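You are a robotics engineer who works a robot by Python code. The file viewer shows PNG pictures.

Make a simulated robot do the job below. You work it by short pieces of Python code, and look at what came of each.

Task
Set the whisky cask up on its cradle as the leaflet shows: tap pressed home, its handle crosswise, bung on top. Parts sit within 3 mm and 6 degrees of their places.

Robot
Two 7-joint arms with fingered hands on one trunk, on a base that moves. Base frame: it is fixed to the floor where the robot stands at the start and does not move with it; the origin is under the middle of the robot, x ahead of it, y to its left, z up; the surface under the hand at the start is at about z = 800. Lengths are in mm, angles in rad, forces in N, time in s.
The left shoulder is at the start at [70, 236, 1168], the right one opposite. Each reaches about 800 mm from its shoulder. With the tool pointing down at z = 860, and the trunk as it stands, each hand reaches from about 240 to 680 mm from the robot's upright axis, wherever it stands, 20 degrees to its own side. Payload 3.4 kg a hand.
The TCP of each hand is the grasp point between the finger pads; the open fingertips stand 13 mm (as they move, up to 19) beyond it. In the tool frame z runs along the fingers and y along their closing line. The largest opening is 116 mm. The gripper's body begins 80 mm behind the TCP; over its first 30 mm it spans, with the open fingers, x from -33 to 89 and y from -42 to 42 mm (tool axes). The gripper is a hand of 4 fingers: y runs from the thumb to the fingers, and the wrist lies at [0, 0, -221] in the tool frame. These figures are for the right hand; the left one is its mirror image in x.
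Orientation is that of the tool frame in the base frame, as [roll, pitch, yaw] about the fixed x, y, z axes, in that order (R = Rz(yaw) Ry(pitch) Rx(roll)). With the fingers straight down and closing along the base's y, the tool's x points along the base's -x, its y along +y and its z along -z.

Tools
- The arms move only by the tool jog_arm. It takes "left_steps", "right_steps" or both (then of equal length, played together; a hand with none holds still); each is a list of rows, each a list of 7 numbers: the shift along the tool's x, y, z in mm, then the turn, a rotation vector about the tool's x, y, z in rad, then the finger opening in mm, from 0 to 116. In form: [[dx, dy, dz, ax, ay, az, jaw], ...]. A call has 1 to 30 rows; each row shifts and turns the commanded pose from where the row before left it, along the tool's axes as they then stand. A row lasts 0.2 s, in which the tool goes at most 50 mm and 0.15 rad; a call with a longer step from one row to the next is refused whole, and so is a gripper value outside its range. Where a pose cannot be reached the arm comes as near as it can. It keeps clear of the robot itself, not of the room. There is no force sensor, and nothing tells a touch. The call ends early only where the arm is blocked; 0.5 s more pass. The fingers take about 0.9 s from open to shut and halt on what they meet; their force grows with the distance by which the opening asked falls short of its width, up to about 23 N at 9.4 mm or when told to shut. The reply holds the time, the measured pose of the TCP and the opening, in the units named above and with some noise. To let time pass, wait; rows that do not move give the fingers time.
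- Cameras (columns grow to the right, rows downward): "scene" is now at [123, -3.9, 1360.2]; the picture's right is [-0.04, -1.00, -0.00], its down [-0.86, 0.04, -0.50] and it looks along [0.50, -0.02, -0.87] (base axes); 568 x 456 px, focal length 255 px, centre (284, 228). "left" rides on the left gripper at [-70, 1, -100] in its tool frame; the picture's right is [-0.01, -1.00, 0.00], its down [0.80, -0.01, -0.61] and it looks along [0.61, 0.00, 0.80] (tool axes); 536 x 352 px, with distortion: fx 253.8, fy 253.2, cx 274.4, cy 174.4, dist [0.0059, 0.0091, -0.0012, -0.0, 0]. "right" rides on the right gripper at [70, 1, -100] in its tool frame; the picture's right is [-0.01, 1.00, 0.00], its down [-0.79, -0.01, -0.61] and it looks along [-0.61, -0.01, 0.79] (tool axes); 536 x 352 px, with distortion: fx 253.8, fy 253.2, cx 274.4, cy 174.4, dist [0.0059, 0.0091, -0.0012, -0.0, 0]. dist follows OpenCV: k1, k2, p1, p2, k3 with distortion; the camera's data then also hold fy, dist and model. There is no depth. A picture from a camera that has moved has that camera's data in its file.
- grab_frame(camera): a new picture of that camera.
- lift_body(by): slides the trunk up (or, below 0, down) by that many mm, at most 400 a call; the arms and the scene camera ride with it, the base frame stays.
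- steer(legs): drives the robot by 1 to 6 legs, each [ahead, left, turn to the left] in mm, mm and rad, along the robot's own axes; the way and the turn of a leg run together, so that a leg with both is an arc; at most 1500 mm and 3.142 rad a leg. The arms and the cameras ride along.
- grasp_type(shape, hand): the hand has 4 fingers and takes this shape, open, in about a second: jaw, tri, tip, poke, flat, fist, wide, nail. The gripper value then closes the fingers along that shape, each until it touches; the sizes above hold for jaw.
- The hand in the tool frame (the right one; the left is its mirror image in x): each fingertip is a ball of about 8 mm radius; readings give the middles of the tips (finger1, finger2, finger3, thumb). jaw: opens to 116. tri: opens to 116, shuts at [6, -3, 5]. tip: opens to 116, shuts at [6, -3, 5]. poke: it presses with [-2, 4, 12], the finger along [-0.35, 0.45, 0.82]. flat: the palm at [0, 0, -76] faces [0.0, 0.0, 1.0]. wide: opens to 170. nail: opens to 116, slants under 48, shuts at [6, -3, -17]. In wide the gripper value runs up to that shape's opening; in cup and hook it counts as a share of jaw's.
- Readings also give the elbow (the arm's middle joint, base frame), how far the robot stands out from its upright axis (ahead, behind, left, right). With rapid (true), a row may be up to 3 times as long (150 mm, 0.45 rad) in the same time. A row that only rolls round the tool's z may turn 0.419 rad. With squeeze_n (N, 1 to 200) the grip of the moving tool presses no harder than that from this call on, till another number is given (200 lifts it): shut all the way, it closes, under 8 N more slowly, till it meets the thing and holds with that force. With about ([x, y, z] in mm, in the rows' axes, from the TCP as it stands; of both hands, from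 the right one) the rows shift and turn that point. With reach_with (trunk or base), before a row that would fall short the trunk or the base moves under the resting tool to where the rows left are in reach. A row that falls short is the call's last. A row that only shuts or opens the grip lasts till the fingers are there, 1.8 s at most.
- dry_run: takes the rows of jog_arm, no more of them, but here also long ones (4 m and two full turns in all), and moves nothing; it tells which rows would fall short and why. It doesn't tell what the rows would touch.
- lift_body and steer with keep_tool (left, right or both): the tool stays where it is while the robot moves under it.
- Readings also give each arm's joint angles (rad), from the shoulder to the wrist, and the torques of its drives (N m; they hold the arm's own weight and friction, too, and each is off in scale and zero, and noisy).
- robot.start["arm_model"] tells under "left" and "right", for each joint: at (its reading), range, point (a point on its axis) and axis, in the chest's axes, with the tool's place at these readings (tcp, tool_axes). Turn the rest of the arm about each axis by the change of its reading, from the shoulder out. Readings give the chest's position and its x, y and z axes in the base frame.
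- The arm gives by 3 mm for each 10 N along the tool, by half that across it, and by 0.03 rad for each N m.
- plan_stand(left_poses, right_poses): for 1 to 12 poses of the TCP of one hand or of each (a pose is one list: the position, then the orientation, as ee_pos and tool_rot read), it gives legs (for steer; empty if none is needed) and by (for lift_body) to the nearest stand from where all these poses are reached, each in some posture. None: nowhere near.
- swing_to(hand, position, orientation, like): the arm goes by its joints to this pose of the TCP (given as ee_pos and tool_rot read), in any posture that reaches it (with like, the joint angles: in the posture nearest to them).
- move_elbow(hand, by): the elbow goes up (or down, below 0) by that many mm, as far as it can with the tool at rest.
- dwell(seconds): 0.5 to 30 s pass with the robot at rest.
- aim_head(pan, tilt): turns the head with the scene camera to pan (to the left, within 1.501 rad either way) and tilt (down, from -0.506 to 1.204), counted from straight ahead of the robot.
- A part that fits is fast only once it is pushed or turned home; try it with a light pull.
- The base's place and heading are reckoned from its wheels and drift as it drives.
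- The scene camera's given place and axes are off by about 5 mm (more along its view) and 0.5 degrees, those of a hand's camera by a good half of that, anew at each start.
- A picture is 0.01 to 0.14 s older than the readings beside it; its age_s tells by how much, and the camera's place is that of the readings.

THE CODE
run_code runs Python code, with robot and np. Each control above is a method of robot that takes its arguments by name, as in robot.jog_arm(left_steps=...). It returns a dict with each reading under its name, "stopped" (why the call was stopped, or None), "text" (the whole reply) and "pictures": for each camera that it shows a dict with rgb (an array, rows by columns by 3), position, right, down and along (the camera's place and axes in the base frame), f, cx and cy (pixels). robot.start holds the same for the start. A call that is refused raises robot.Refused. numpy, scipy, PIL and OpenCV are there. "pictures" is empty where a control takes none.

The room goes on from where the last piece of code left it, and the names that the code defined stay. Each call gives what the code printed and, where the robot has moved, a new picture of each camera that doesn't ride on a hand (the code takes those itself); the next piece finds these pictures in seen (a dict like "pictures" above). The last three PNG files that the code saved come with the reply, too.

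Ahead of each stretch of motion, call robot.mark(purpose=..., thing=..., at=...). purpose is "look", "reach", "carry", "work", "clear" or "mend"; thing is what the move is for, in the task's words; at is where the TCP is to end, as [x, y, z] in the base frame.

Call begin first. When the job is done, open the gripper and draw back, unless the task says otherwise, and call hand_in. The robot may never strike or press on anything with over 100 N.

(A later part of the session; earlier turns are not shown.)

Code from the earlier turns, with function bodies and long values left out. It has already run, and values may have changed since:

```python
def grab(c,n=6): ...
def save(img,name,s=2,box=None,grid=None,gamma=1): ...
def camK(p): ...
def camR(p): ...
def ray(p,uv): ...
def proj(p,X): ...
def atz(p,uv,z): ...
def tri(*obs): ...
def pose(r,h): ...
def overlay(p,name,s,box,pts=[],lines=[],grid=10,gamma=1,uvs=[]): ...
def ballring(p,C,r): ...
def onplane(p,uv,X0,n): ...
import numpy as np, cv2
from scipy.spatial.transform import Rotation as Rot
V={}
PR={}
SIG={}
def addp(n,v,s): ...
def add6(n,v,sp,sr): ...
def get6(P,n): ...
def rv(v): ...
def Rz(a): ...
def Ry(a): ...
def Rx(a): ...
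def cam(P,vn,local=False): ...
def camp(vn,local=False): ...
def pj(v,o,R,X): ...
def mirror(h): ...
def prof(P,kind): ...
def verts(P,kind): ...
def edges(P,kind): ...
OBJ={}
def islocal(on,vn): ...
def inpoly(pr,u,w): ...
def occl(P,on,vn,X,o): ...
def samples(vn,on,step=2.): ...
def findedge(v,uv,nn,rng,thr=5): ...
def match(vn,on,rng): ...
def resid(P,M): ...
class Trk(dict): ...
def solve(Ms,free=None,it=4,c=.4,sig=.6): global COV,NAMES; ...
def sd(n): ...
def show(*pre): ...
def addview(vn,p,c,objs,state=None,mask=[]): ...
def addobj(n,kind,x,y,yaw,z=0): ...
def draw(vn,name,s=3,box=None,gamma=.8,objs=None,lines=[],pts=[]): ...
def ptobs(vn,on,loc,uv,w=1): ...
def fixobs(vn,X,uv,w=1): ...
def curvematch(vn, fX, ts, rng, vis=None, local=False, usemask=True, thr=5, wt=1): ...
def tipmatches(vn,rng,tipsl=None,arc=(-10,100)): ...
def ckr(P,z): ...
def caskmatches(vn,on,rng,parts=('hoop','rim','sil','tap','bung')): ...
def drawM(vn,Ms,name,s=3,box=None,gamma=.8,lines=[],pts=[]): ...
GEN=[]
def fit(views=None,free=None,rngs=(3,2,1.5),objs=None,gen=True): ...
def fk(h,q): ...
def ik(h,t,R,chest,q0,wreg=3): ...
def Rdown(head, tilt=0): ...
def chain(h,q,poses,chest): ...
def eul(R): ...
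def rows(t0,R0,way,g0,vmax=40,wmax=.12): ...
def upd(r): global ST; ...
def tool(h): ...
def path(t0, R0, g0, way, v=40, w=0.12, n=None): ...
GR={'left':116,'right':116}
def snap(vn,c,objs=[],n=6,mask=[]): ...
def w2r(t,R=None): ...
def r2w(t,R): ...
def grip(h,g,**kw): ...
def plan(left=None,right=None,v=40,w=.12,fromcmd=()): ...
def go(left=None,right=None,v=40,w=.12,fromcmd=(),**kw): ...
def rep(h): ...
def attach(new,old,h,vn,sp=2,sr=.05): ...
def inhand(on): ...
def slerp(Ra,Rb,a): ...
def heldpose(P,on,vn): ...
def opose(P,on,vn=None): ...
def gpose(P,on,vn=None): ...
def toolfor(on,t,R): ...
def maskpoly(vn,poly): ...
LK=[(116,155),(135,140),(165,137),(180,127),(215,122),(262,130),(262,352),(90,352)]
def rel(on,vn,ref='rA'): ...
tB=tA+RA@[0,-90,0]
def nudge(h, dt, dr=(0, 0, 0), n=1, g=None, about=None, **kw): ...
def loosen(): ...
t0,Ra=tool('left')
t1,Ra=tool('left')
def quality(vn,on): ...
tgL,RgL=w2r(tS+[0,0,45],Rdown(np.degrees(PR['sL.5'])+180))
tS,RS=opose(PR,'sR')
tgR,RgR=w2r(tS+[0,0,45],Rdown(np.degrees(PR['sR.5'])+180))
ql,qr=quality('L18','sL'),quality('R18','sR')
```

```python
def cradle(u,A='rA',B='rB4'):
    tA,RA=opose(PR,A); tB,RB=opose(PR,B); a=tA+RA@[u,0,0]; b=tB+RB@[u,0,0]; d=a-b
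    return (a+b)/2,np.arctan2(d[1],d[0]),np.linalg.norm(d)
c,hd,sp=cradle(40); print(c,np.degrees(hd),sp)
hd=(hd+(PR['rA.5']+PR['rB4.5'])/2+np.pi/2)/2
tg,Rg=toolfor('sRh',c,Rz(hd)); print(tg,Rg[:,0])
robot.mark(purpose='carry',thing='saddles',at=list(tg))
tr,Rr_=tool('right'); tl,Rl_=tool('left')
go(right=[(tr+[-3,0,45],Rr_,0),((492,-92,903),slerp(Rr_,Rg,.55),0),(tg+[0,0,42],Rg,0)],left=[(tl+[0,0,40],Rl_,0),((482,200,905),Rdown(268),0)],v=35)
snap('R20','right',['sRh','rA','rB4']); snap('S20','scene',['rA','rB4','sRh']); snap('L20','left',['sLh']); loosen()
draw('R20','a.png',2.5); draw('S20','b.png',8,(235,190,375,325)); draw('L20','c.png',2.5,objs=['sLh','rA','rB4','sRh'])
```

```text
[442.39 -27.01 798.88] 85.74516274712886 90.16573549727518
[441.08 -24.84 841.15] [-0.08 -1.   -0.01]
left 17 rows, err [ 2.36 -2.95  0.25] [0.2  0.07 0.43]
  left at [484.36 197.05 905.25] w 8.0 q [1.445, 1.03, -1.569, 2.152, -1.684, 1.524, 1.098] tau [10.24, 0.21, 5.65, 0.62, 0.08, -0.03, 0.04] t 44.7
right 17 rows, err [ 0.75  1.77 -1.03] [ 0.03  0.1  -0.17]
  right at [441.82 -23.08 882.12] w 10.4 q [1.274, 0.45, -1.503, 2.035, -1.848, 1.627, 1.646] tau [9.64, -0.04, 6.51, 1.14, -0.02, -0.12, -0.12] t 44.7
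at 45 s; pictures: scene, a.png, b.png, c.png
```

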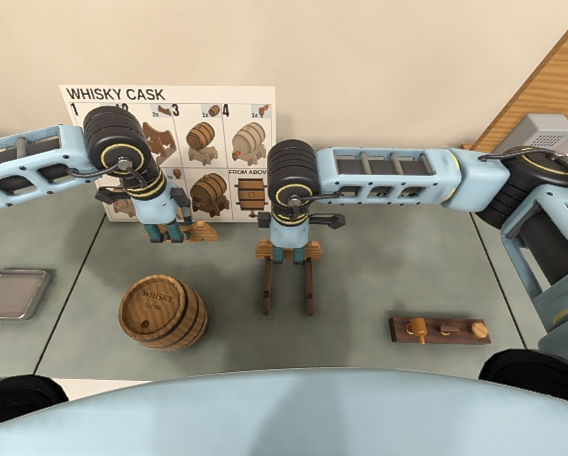

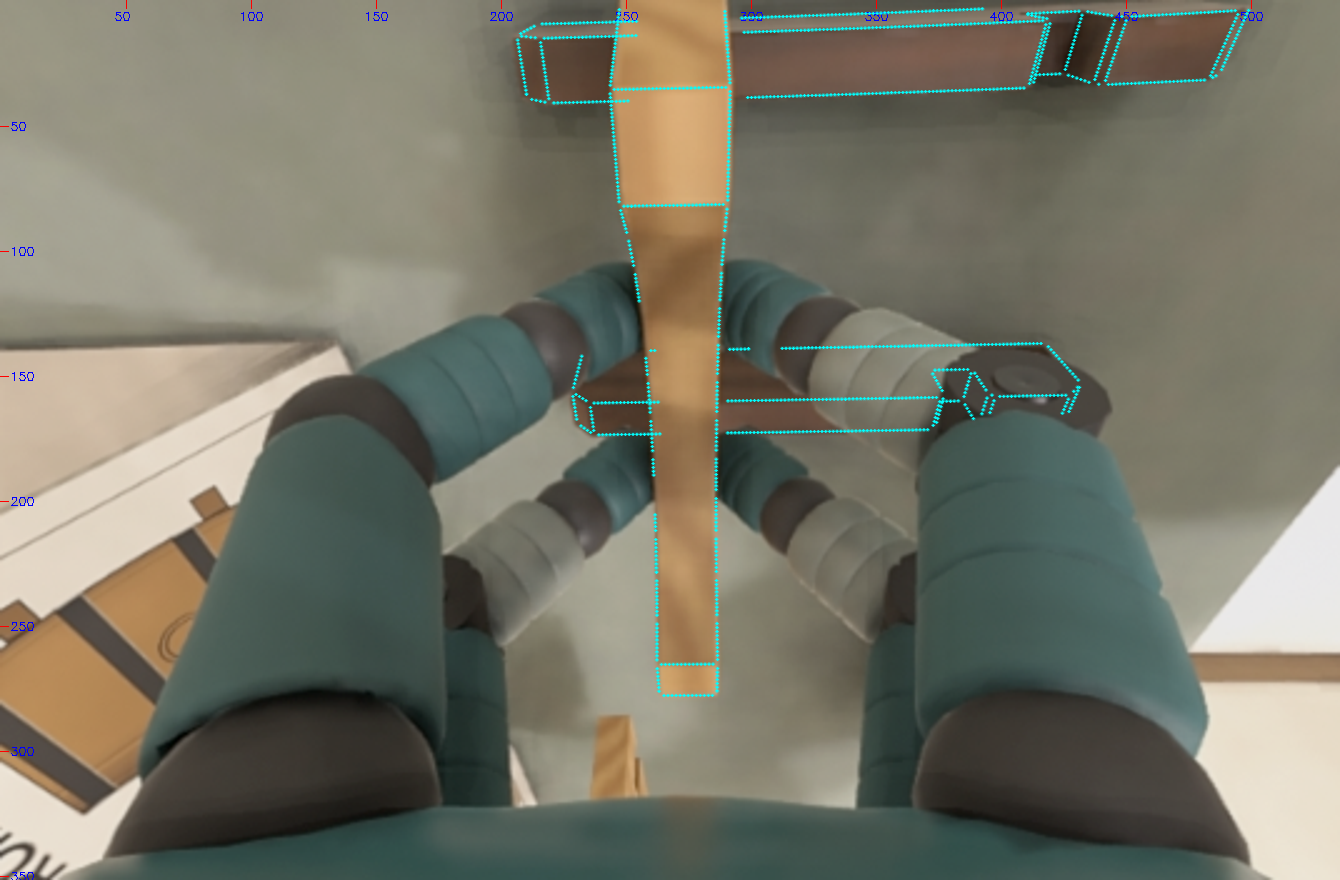

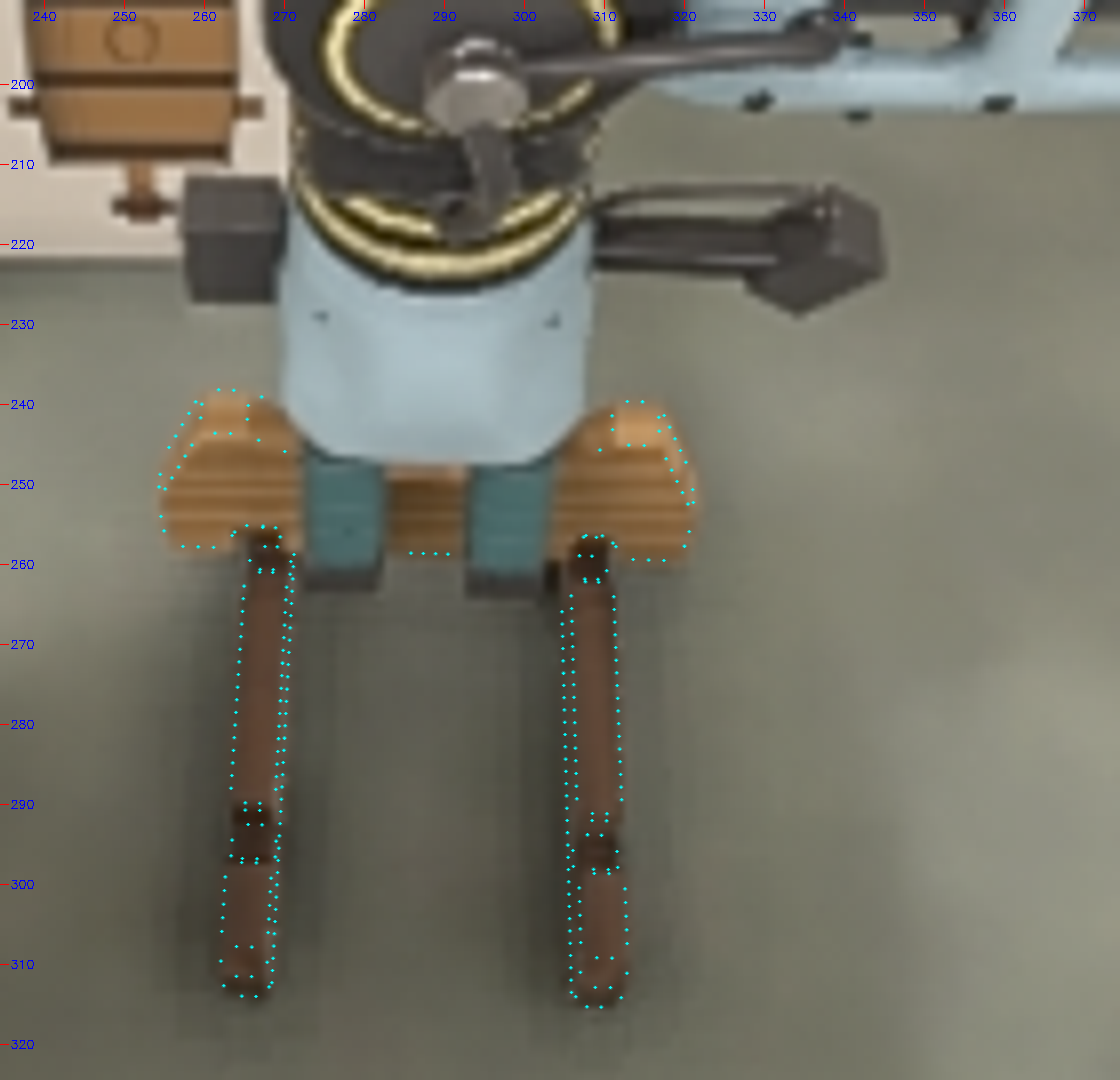

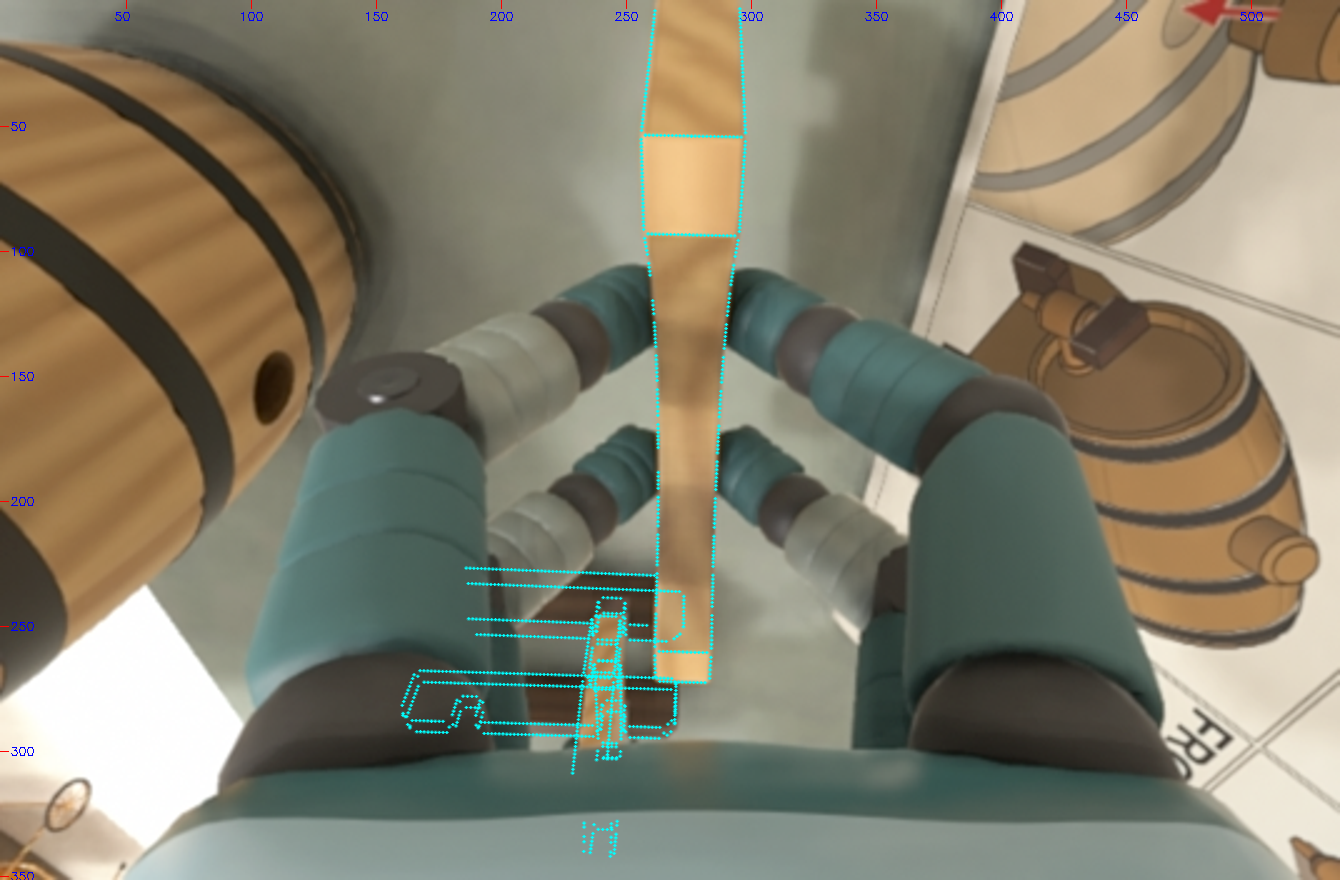

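```python
FM={'right':[[(103,178),(112,155),(140,148),(160,135),(180,125),(212,118),(240,103),(252,103),(254,136),(232,153),(220,162),(176,194),(178,220),(200,200),(225,190),(245,170),(258,170),(258,200),(235,222),(203,258),(205,352),(40,352)],[(292,103),(305,103),(345,122),(365,125),(388,140),(420,138),(446,158),(444,175),(486,280),(500,352),(340,352),(345,258),(312,225),(290,200),(290,170),(302,170),(335,190),(365,220),(366,190),(325,160),(292,137)]],
'left':[[(124,160),(135,145),(170,140),(205,123),(225,120),(250,105),(258,105),(258,137),(243,152),(228,166),(197,185),(197,220),(222,195),(250,169),(260,169),(260,197),(240,222),(210,250),(212,352),(85,352),(98,265)],[(295,106),(310,108),(345,122),(392,149),(415,152),(430,172),(466,280),(470,352),(340,352),(342,255),(312,222),(290,197),(290,169),(302,169),(335,192),(362,218),(366,188),(322,162),(295,138)]]}
def maskfingers(vn):
    m=np.zeros((352,536),np.uint8)
    for poly in FM[V[vn]['cam']]: cv2.fillPoly(m,[np.array(poly,np.int32)],1)
    V[vn]['mask']|=cv2.dilate(m,np.ones((5,5)))>0
maskfingers('R20'); maskfingers('L20'); maskpoly('S20',[(267,200),(309,200),(309,242),(305,266),(271,266),(267,242)])
V['L19']['objs']=[];V['R19']['objs']=[]
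GEN.append(('L20','ck',lambda r:caskmatches('L20','ck',r,('hoop','bung'))))
Ms=fit(rngs=(2,1.2)); show('cam_left','cam_right','rA','rB4','sRh','sLh','ck','zt','s_','r_','v_R20','v_L20')
def seenpose(on,vn):
    t,R=gpose(PR,on,vn) if OBJ[on]['kind'] not in('rail','saddle') else opose(PR,on,vn)
    if OBJ[on].get('hand')==V[vn]['cam']:
        o,Rc=cam(PR,vn,True); o2,Rc2=cam(PR,vn); Q=Rc2@Rc.T; t=Q@(t-o)+o2; R=Q@R
    return t,R
def saderr(on,vn,u,A='rA',B='rB4'):
    c,hd,sp=cradle(u,A,B); t,R=seenpose(on,vn); return t-c,np.degrees(Rot.from_matrix(R@Rz(hd).T).as_rotvec()),t
e,er,tt=saderr('sRh','R20',40); print(e,er)
nudge('right',-e+[0,0,21],-er,3,about=w2r(tt))
snap('R21','right',['sRh','rA','rB4']); maskfingers('R21'); loosen()
fit(['R21'],free=['v_R21'],rngs=(2.5,1.2)); show('v_R21'); print(saderr('sRh','R21',40))
snap('S21','scene',['rA','rB4','sRh'])
draw('R21','a.png',2.5); draw('S21','b.png',10,(240,225,340,325))
```

```text
cam_left [-0.76  0.7  -3.65] [-0.15  0.1  -0.18] +- [0.21 0.22 0.29] [0.06 0.06 0.06]
cam_right [0.61 0.41 2.22] [-0.08  0.04  0.22] +- [0.2  0.22 0.27] [0.06 0.07 0.06]
rA [406.14  20.73   0.  ] [ 0.    0.   -4.03] +- [0.47 0.49 0.  ] [0.  0.  0.1]
rB4 [399.45 -69.43   0.  ] [ 0.    0.   -3.69] +- [0.49 0.5  0.  ] [0.  0.  0.1]
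sRh [ 2.39  0.88 42.1 ] [-0.2   0.51 -0.18] +- [0.24 0.17 0.34] [0.15 0.13 0.07]
sLh [ 0.99  0.07 44.81] [ 1.02 -0.02  0.32] +- [0.3  0.17 0.36] [0.14 0.15 0.07]
ck [323.18 196.92   0.  ] [  0.    0.  -14.6] +- [0.53 0.5  0.  ] [0.   0.   0.19]
zt=799.06(0.39)
s_W=139.60(0.35) s_h1=28.84(0.69) s_Wh=112.34(0.21) s_H=69.42(0.21) s_a=44.62(0.09) s_lo=47.70(0.22) s_s=45.13(0.24) s_n=13.09(0.47) s_d=15.13(0.42) s_k=1.37(0.45) s_T=11.93(0.03)
r_L=150.07(0.19) r_H=29.71(0.06) r_c=5.97(0.04) r_s=40.13(0.06) r_n=12.63(0.06) r_d=14.82(0.06) r_k=1.46(0.03) r_T=11.71(0.03)
v_R20 [-0.37  0.59 -0.75] [-0.19 -0.02 -0.02] +- [0.34 0.28 0.28] [0.08 0.09 0.08]
v_L20 [-0.77  0.13  0.37] [-0.02  0.13 -0.04] +- [0.43 0.41 0.36] [0.09 0.09 0.1 ]
[-0.08  1.48 40.06] [-0.49 -0.03 -0.12]
moved [ -1.5   -0.72 -18.89] [ 0.51  0.13 -0.02]
  right at [440.33 -23.8  863.23] w 10.4 q [1.262, 0.463, -1.548, 2.026, -1.878, 1.573, 1.637] tau [8.89, -0.33, 6.23, 1.36, -0.03, -0.08, -0.04] t 46.0
v_R21 [ 0.88 -0.01  0.71] [-0.25 -0.02 -0.01] +- [0.27 0.14 0.14] [0.06 0.09 0.03]
(array([-0.43,  0.38, 22.55]), array([-0.05,  0.09, -0.12]), array([442.28, -26.66, 821.61]))
at 46 s; pictures: scene, a.png, b.png
```

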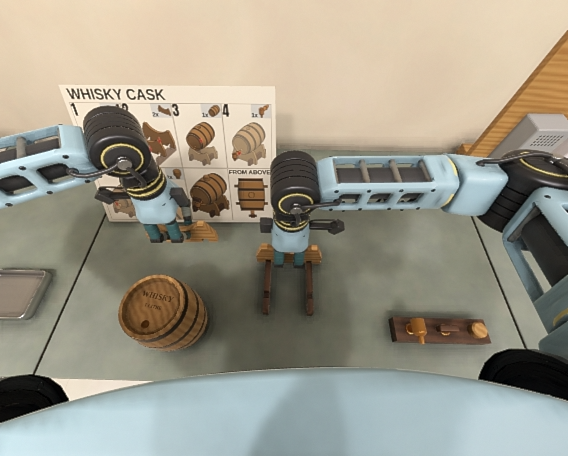

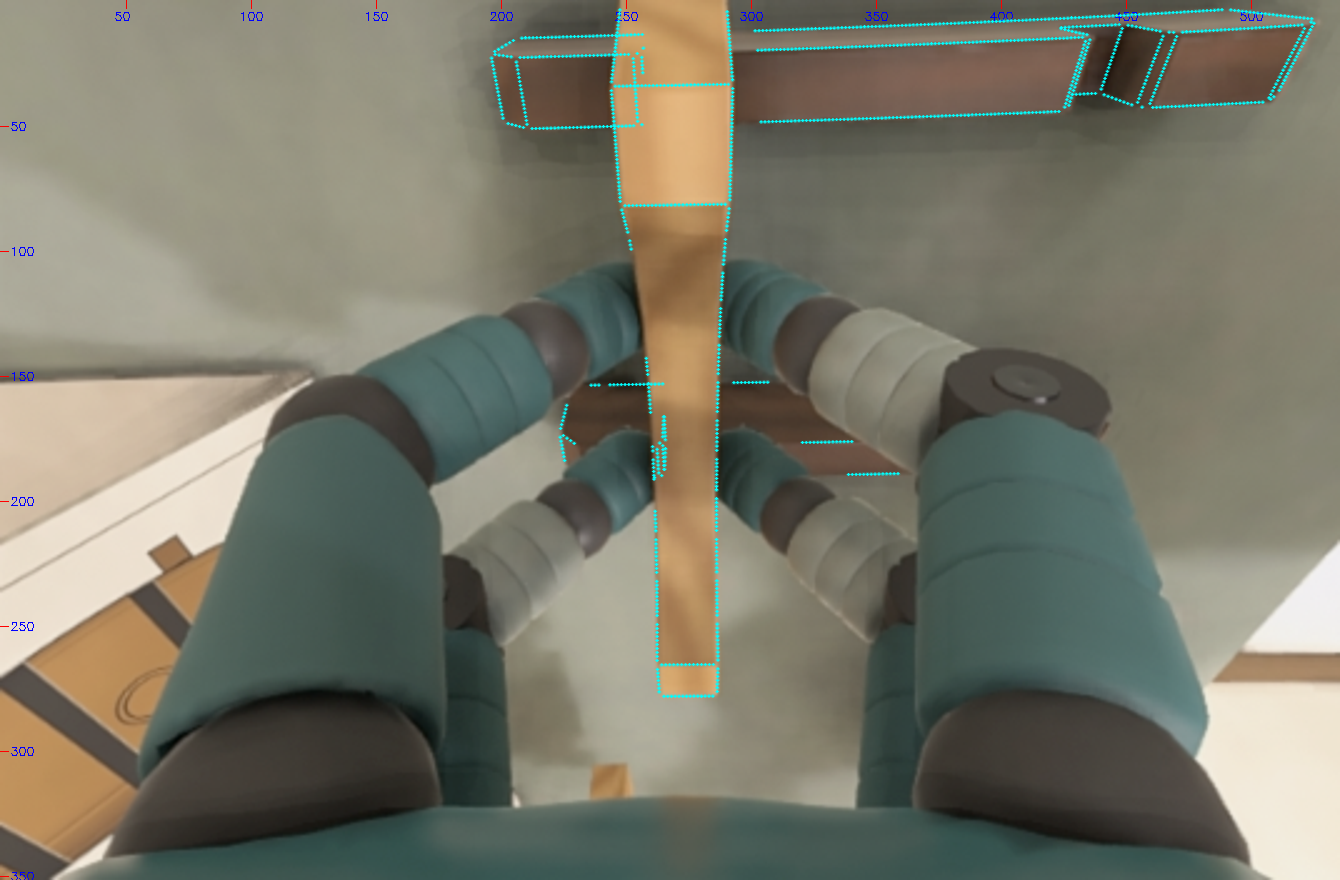

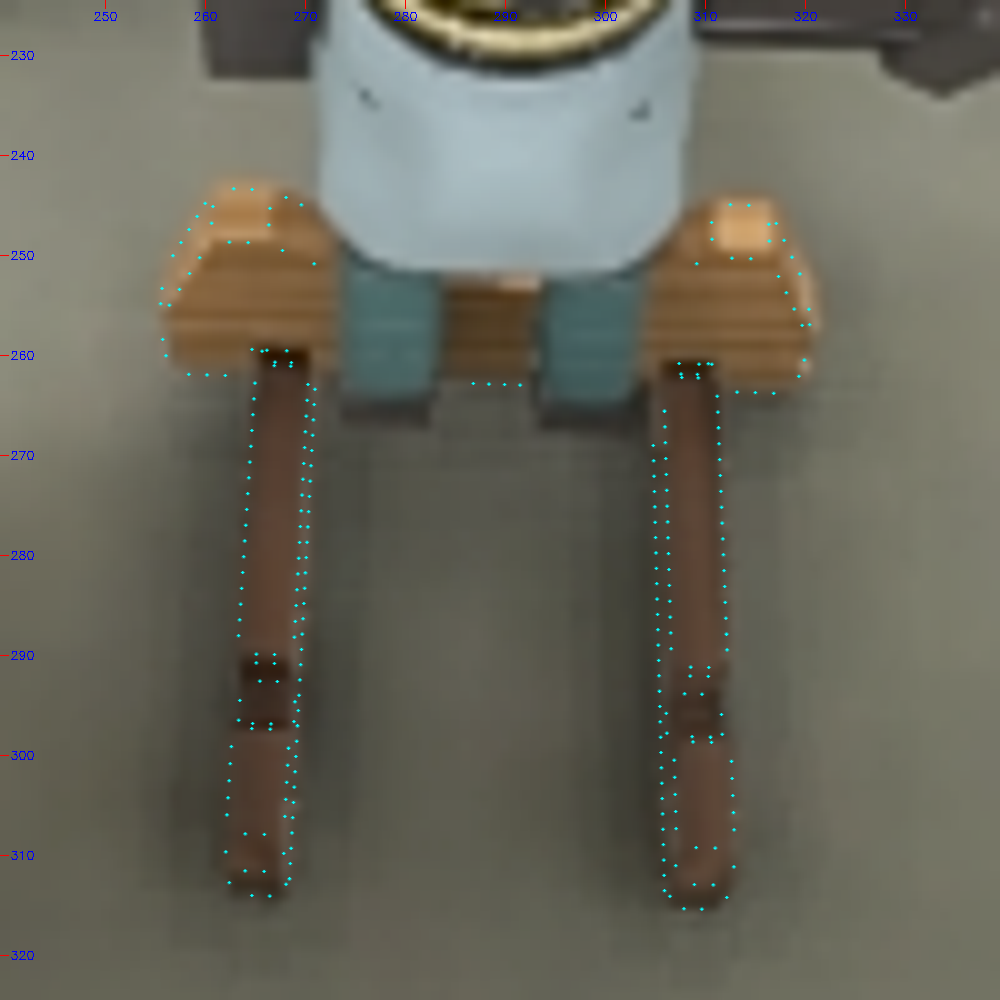

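```python
nudge('right',[.4,-.4,-12.5],(0,0,0),4)
snap('R22','right',['sRh','rA','rB4']); maskfingers('R22'); loosen()
fit(['R22'],free=['v_R22'],rngs=(2.5,1.2)); show('v_R22'); e,er,tt=saderr('sRh','R22',40); print(e,er,[quality('R22',o) for o in V['R22']['objs']])
draw('R22','a.png',2.5)
```

```text
moved [  1.64  -2.9  -11.83] [ 0.05 -0.03  0.09]
  right at [441.97 -26.7  851.4 ] w 10.4 q [1.243, 0.466, -1.567, 2.012, -1.904, 1.55, 1.627] tau [9.27, 0.3, 6.16, 0.97, -0.12, -0.11, -0.12] t 47.2
v_R22 [-0.02  0.91 -0.57] [ 0.02 -0.04  0.08] +- [0.25 0.15 0.15] [0.06 0.09 0.03]
[ 0.28 -0.89  9.75] [0.27 0.05 0.06] [0.9737827715355806, 0.875, 0.6022304832713755]
at 47 s; pictures: scene, a.png
```

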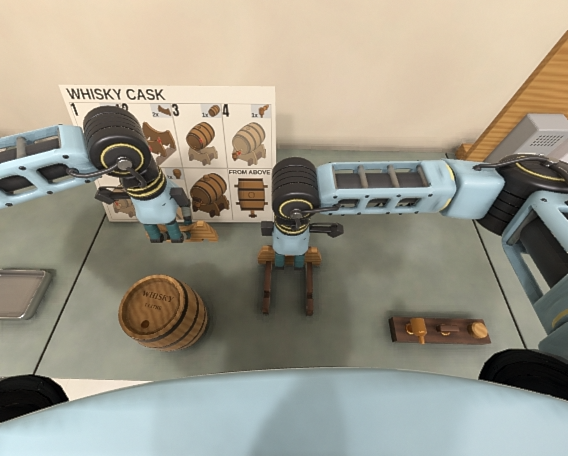

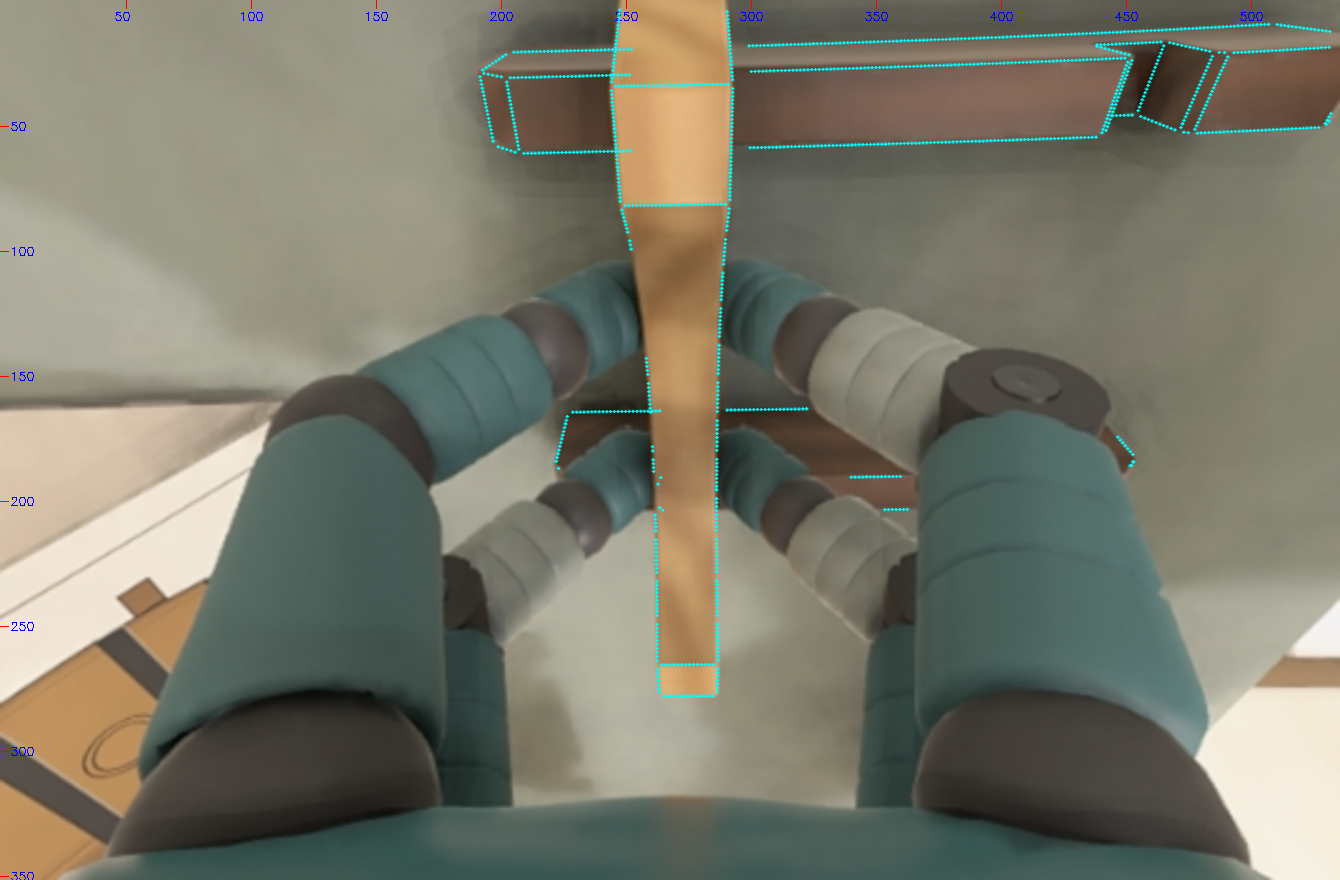

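```python
robot.mark(purpose='work',thing='saddle',at=list(tool('right')[0]-[0,0,10]))
nudge('right',[0,.3,-12],(0,0,0),3)
snap('R23','right',['sRh','rA','rB4']); maskfingers('R23'); loosen()
fit(['R23'],free=['v_R23','sRh'],rngs=(3,2,1.2)); show('v_R23','sRh'); e,er,tt=saderr('sRh','R23',40); print(e,er,[quality('R23',o) for o in V['R23']['objs']])
draw('R23','a.png',2.5)
```

```text
moved [ -0.95   2.14 -10.7 ] [-0.09 -0.11 -0.05]
  right at [441.01 -24.56 840.7 ] w 10.4 q [1.229, 0.459, -1.583, 1.998, -1.927, 1.534, 1.625] tau [7.85, 0.33, 4.57, 0.85, 0.07, -0.14, -0.07] t 48.7
v_R23 [0.34 0.39 0.17] [-0.   -0.02  0.15] +- [0.22 0.11 0.11] [0.06 0.09 0.02]
sRh [ 2.72  0.81 41.76] [-0.23  0.85 -0.14] +- [0.15 0.15 0.11] [0.14 0.09 0.04]
[-0.33  0.28  0.1 ] [-0.17  0.01  0.04] [0.9851851851851852, 0.7032967032967034, 0.7036395147313691]
at 49 s; pictures: scene, a.png
```

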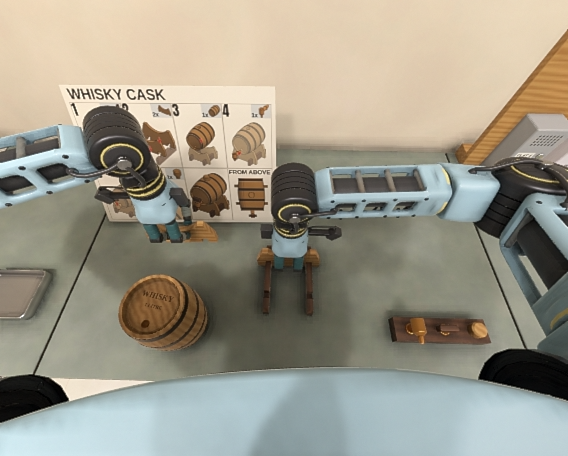

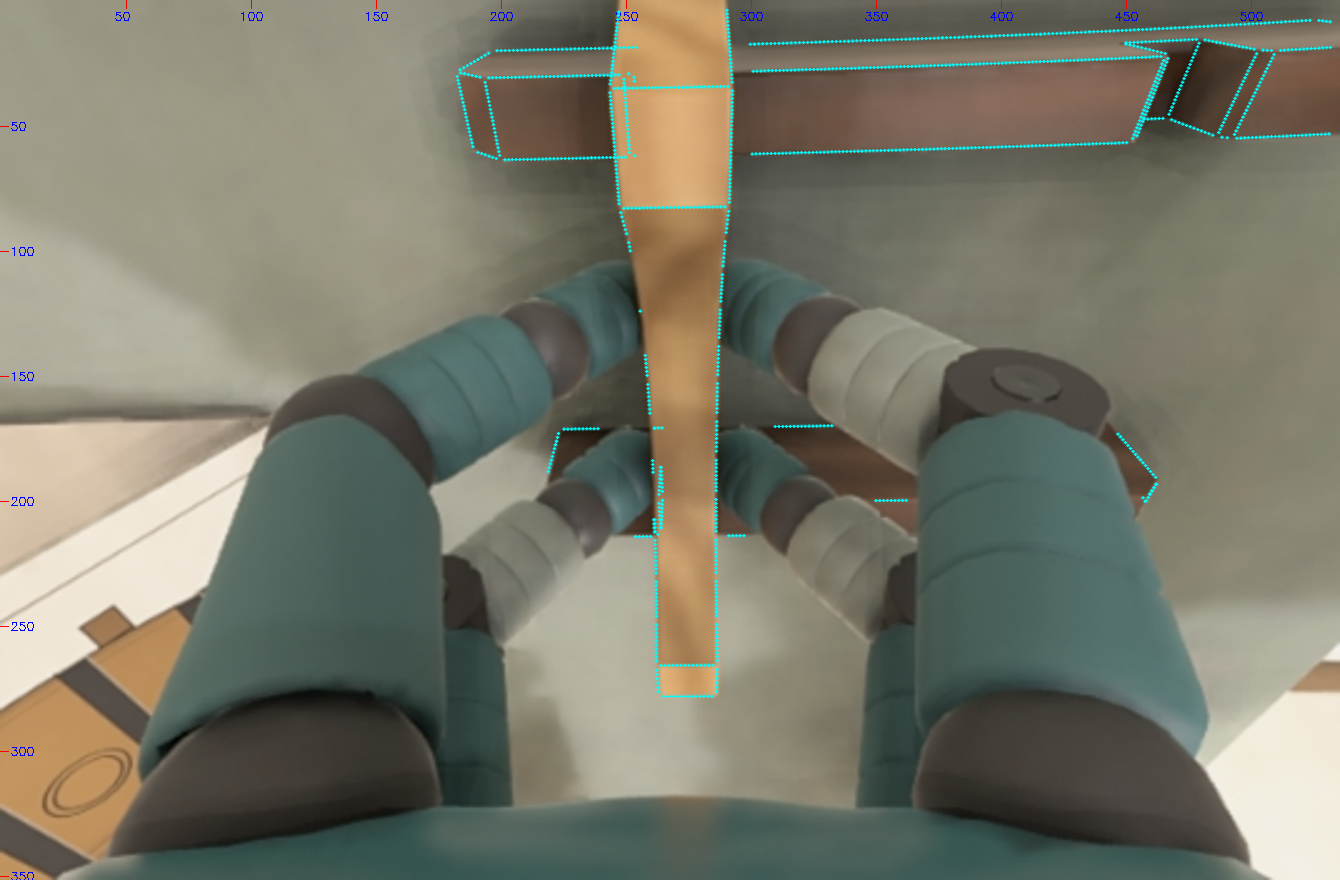

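```python
tS,RS=seenpose('sRh','R23')
OBJ['s1']=dict(kind='saddle'); add6('s1',[tS[0],tS[1],0,0,0,np.arctan2(RS[1,0],RS[0,0])],[5,5,0],[0,0,.1])
for n,o in [('rA2','rA'),('rB5','rB4')]: OBJ[n]=dict(kind='rail'); add6(n,get6(PR,o),[2,2,0],[0,0,.02])
V['R22']['objs']=[]; V['R23']['objs']=[]; V['S21']['objs']=[]
robot.mark(purpose='clear',thing='saddle',at=[490,-260,930])
grip('right',32)
t0,Ra=tool('right')
go(right=[(t0+[0,0,30],Ra,34),(t0+[0,0,70],Ra,40)],v=25)
snap('R24','right',['s1','rA2','rB5']); V['R24']['mask'][100:,:238]=True; V['R24']['mask'][100:,305:]=True
c,hd,sp=cradle(-40); tg,Rg=toolfor('sLh',c,Rz(hd)); print(tg,Rg[:,0])
robot.mark(purpose='carry',thing='second saddle',at=list(tg))
t0,Ra=tool('right'); tl,Rl_=tool('left')
go(right=[((480,-170,935),Rdown(315),60),((490,-260,930),Rdown(352,-10),70)],left=[((472,125,925),Rl_,0),((405,15,922),Rg,0),(tg+[0,0,42],Rg,0)],v=35)
snap('L25','left',['sLh','rA2','rB5','s1']); maskfingers('L25'); snap('R25','right',[]); snap('S25','scene',[]); loosen()
draw('R24','a.png',2.5); draw('L25','b.png',2.5); draw('R25','c.png',2.5)
```

```text
right at [442.28 -23.36 839.28] w 32.2 q [1.225, 0.461, -1.587, 1.998, -1.932, 1.531, 1.625] tau [9.22, -0.08, 6.16, 1.44, -0.04, -0.05, -0.08] t 50.2
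[[19.1, 23.8, 3.7], [-19.1, 23.9, 3.8], [-18.7, -23.0, 3.8], [19.1, -24.1, 4.8]]
right 4 rows, err [ 1.15 -1.74 -0.7 ] [ 0.09  0.09 -0.  ]
  right at [443.43 -25.1  908.58] w 39.2 q [1.325, 0.463, -1.464, 2.058, -1.777, 1.653, 1.653] tau [9.8, -0.51, 6.44, 0.38, 0.01, 0.02, -0.13] t 51.6
[362.   -20.08 843.76] [-0.07 -1.    0.  ]
left 14 rows, err [ 0.88  1.29 -2.93] [0.05 0.01 0.4 ]
  left at [362.88 -18.79 882.82] w 7.0 q [1.396, 0.257, -1.66, 2.119, -1.766, 1.543, 1.806] tau [10.47, -0.36, 5.5, 1.19, 0.01, -0.01, 0.02] t 55.8
right 14 rows, err [-1.74 -0.61  1.18] [ 0.03 -0.13  0.11]
  right at [ 488.26 -260.61  931.18] w 69.6 q [1.34, 1.129, -1.36, 1.981, -1.518, 1.707, -0.579] tau [8.6, 1.56, 6.54, 0.13, 0.1, 0.0, -0.14] t 55.8
at 56 s; pictures: scene, a.png, b.png, c.png
```

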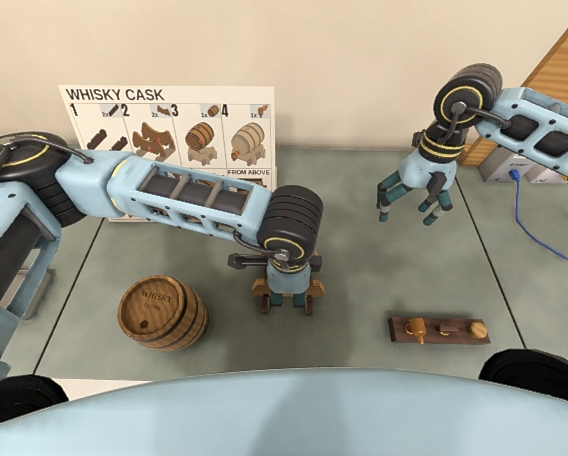

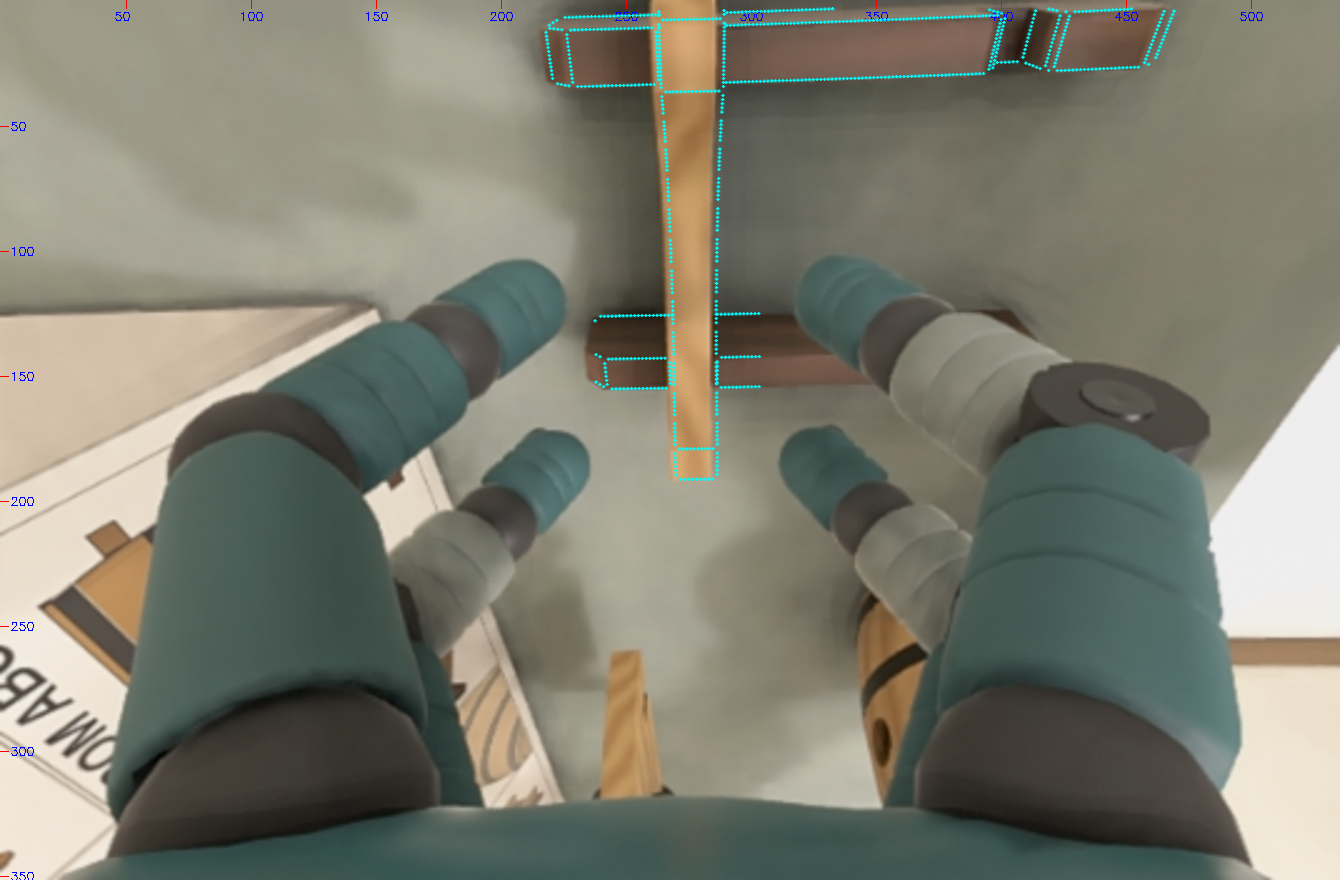

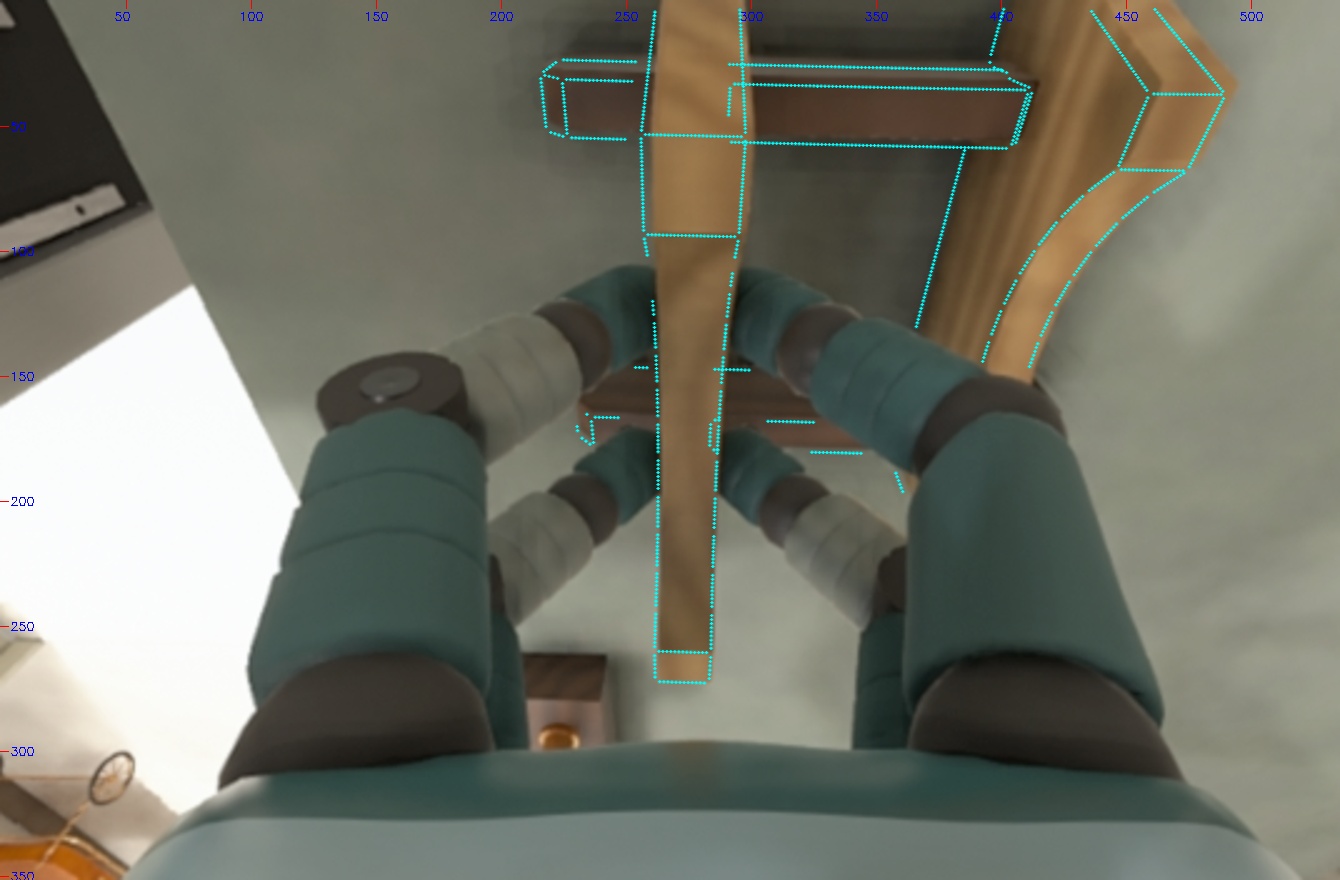

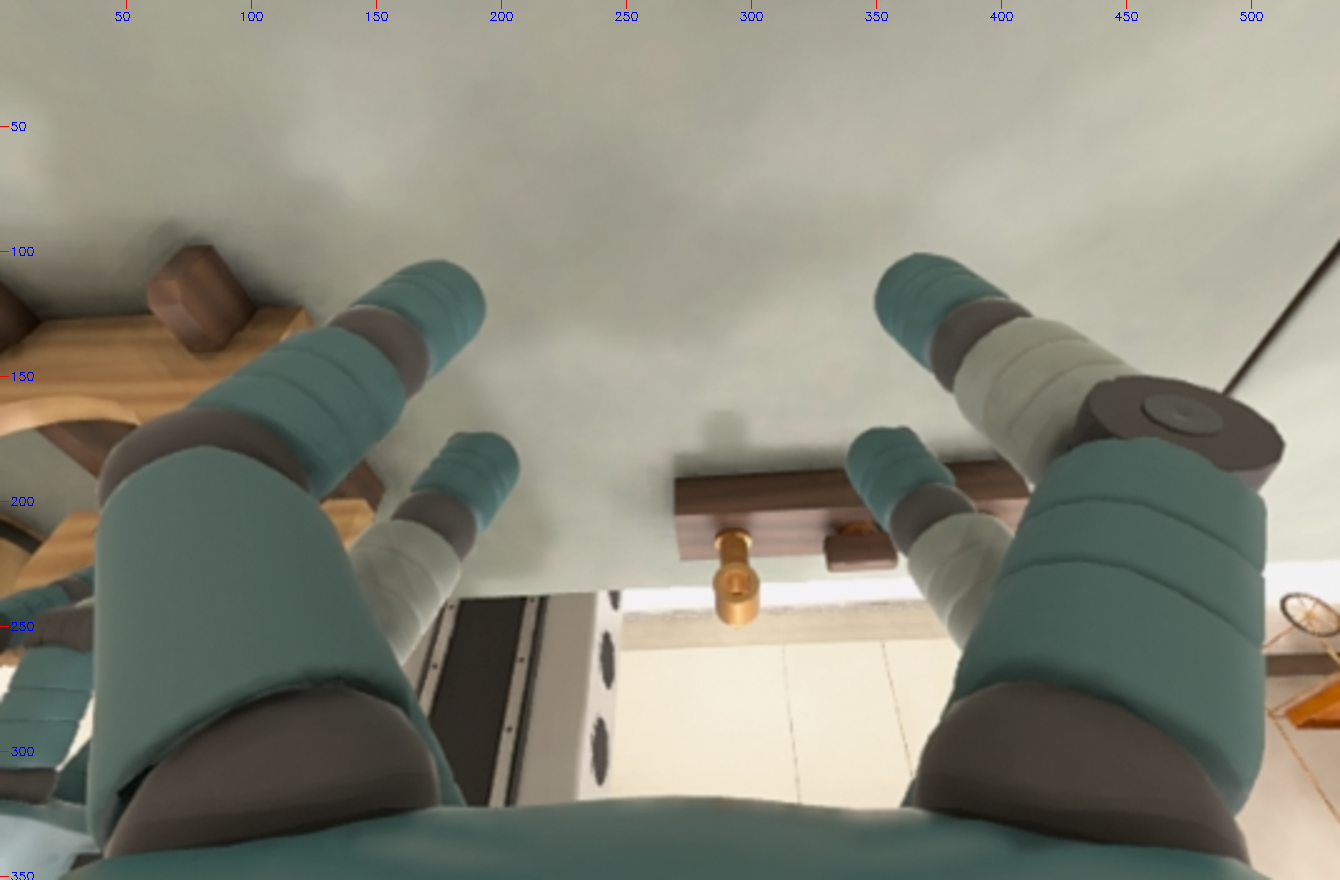

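```python
OBJ['sL2']=dict(OBJ['sLh']); add6('sL2',get6(PR,'sLh'),2,.05); V['L25']['objs']=['sL2','rA2','rB5','s1']
SIG['s1.3']=(0,.02)
fit(['L25','R24'],free=['v_L25','v_R24','sL2','s1','rA2','rB5'],rngs=(5,4,3,2,1.2)); show('v_L25','v_R24','sL2','s1','rA2','rB5')
print(rel('rB5','L25','rA2'),cradle(-40,'rA2','rB5'))
e,er,tt=saderr('sL2','L25',-40,'rA2','rB5'); print(e,er)
draw('L25','a.png',3.5,(190,0,536,290))
if quality('L25','sL2')>.8 and np.abs(e[:2]).max()<4:
    nudge('left',-e+[0,0,21],-er,3,about=w2r(tt))
    snap('L26','left',['sL2','rA2','rB5','s1']); maskfingers('L26'); loosen()
    fit(['L26'],free=['v_L26','sL2'],rngs=(3,2,1.2)); show('v_L26','sL2'); print(saderr('sL2','L26',-40,'rA2','rB5'))
    draw('L26','b.png',3.5,(170,0,536,290))
```

```text
v_L25 [ 0.01 -0.82  0.05] [-0.03  0.    0.02] +- [0.45 0.43 0.19] [0.07 0.1  0.09]
v_R24 [-0.24  0.68 -0.15] [-0.   -0.02 -0.04] +- [0.45 0.42 0.16] [0.06 0.08 0.09]
sL2 [ 1.19  0.35 44.97] [0.08 0.36 0.61] +- [0.2  0.12 0.14] [0.12 0.12 0.03]
s1 [444.12 -26.11   0.  ] [-0.26  0.   85.73] +- [0.5  0.43 0.  ] [0.15 0.   0.09]
rA2 [407.02  21.54   0.  ] [ 0.    0.   -4.06] +- [0.47 0.43 0.  ] [0.  0.  0.1]
rB5 [400.81 -68.76   0.  ] [ 0.    0.   -3.75] +- [0.47 0.44 0.  ] [0.  0.  0.1]
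(array([  0.2 , -90.51,   0.  ]), array([0.  , 0.  , 0.31])) (array([364.01, -20.89, 799.06]), np.float64(1.5021754153046716), np.float64(90.72269671371494))
[-0.5  -0.5  38.99] [-0.29  0.97 -0.17]
moved [  1.73   0.87 -17.51] [ 0.26 -1.31 -0.13]
  left at [364.61 -17.92 865.31] w 6.9 q [1.379, 0.255, -1.703, 2.115, -1.827, 1.52, 1.813] tau [10.04, -0.15, 5.1, 1.59, -0.02, -0.02, 0.05] t 57.0
v_L26 [-0.2  -0.33  0.39] [-0.11  0.12  0.09] +- [0.23 0.13 0.11] [0.05 0.08 0.04]
sL2 [ 1.11  0.27 44.9 ] [0.13 0.34 0.66] +- [0.19 0.12 0.14] [0.11 0.11 0.03]
(array([ 1.9 ,  0.91, 21.98]), array([-0.09, -0.27, -0.28]), array([365.91, -19.98, 821.04]))
at 57 s; pictures: scene, a.png, b.png
```

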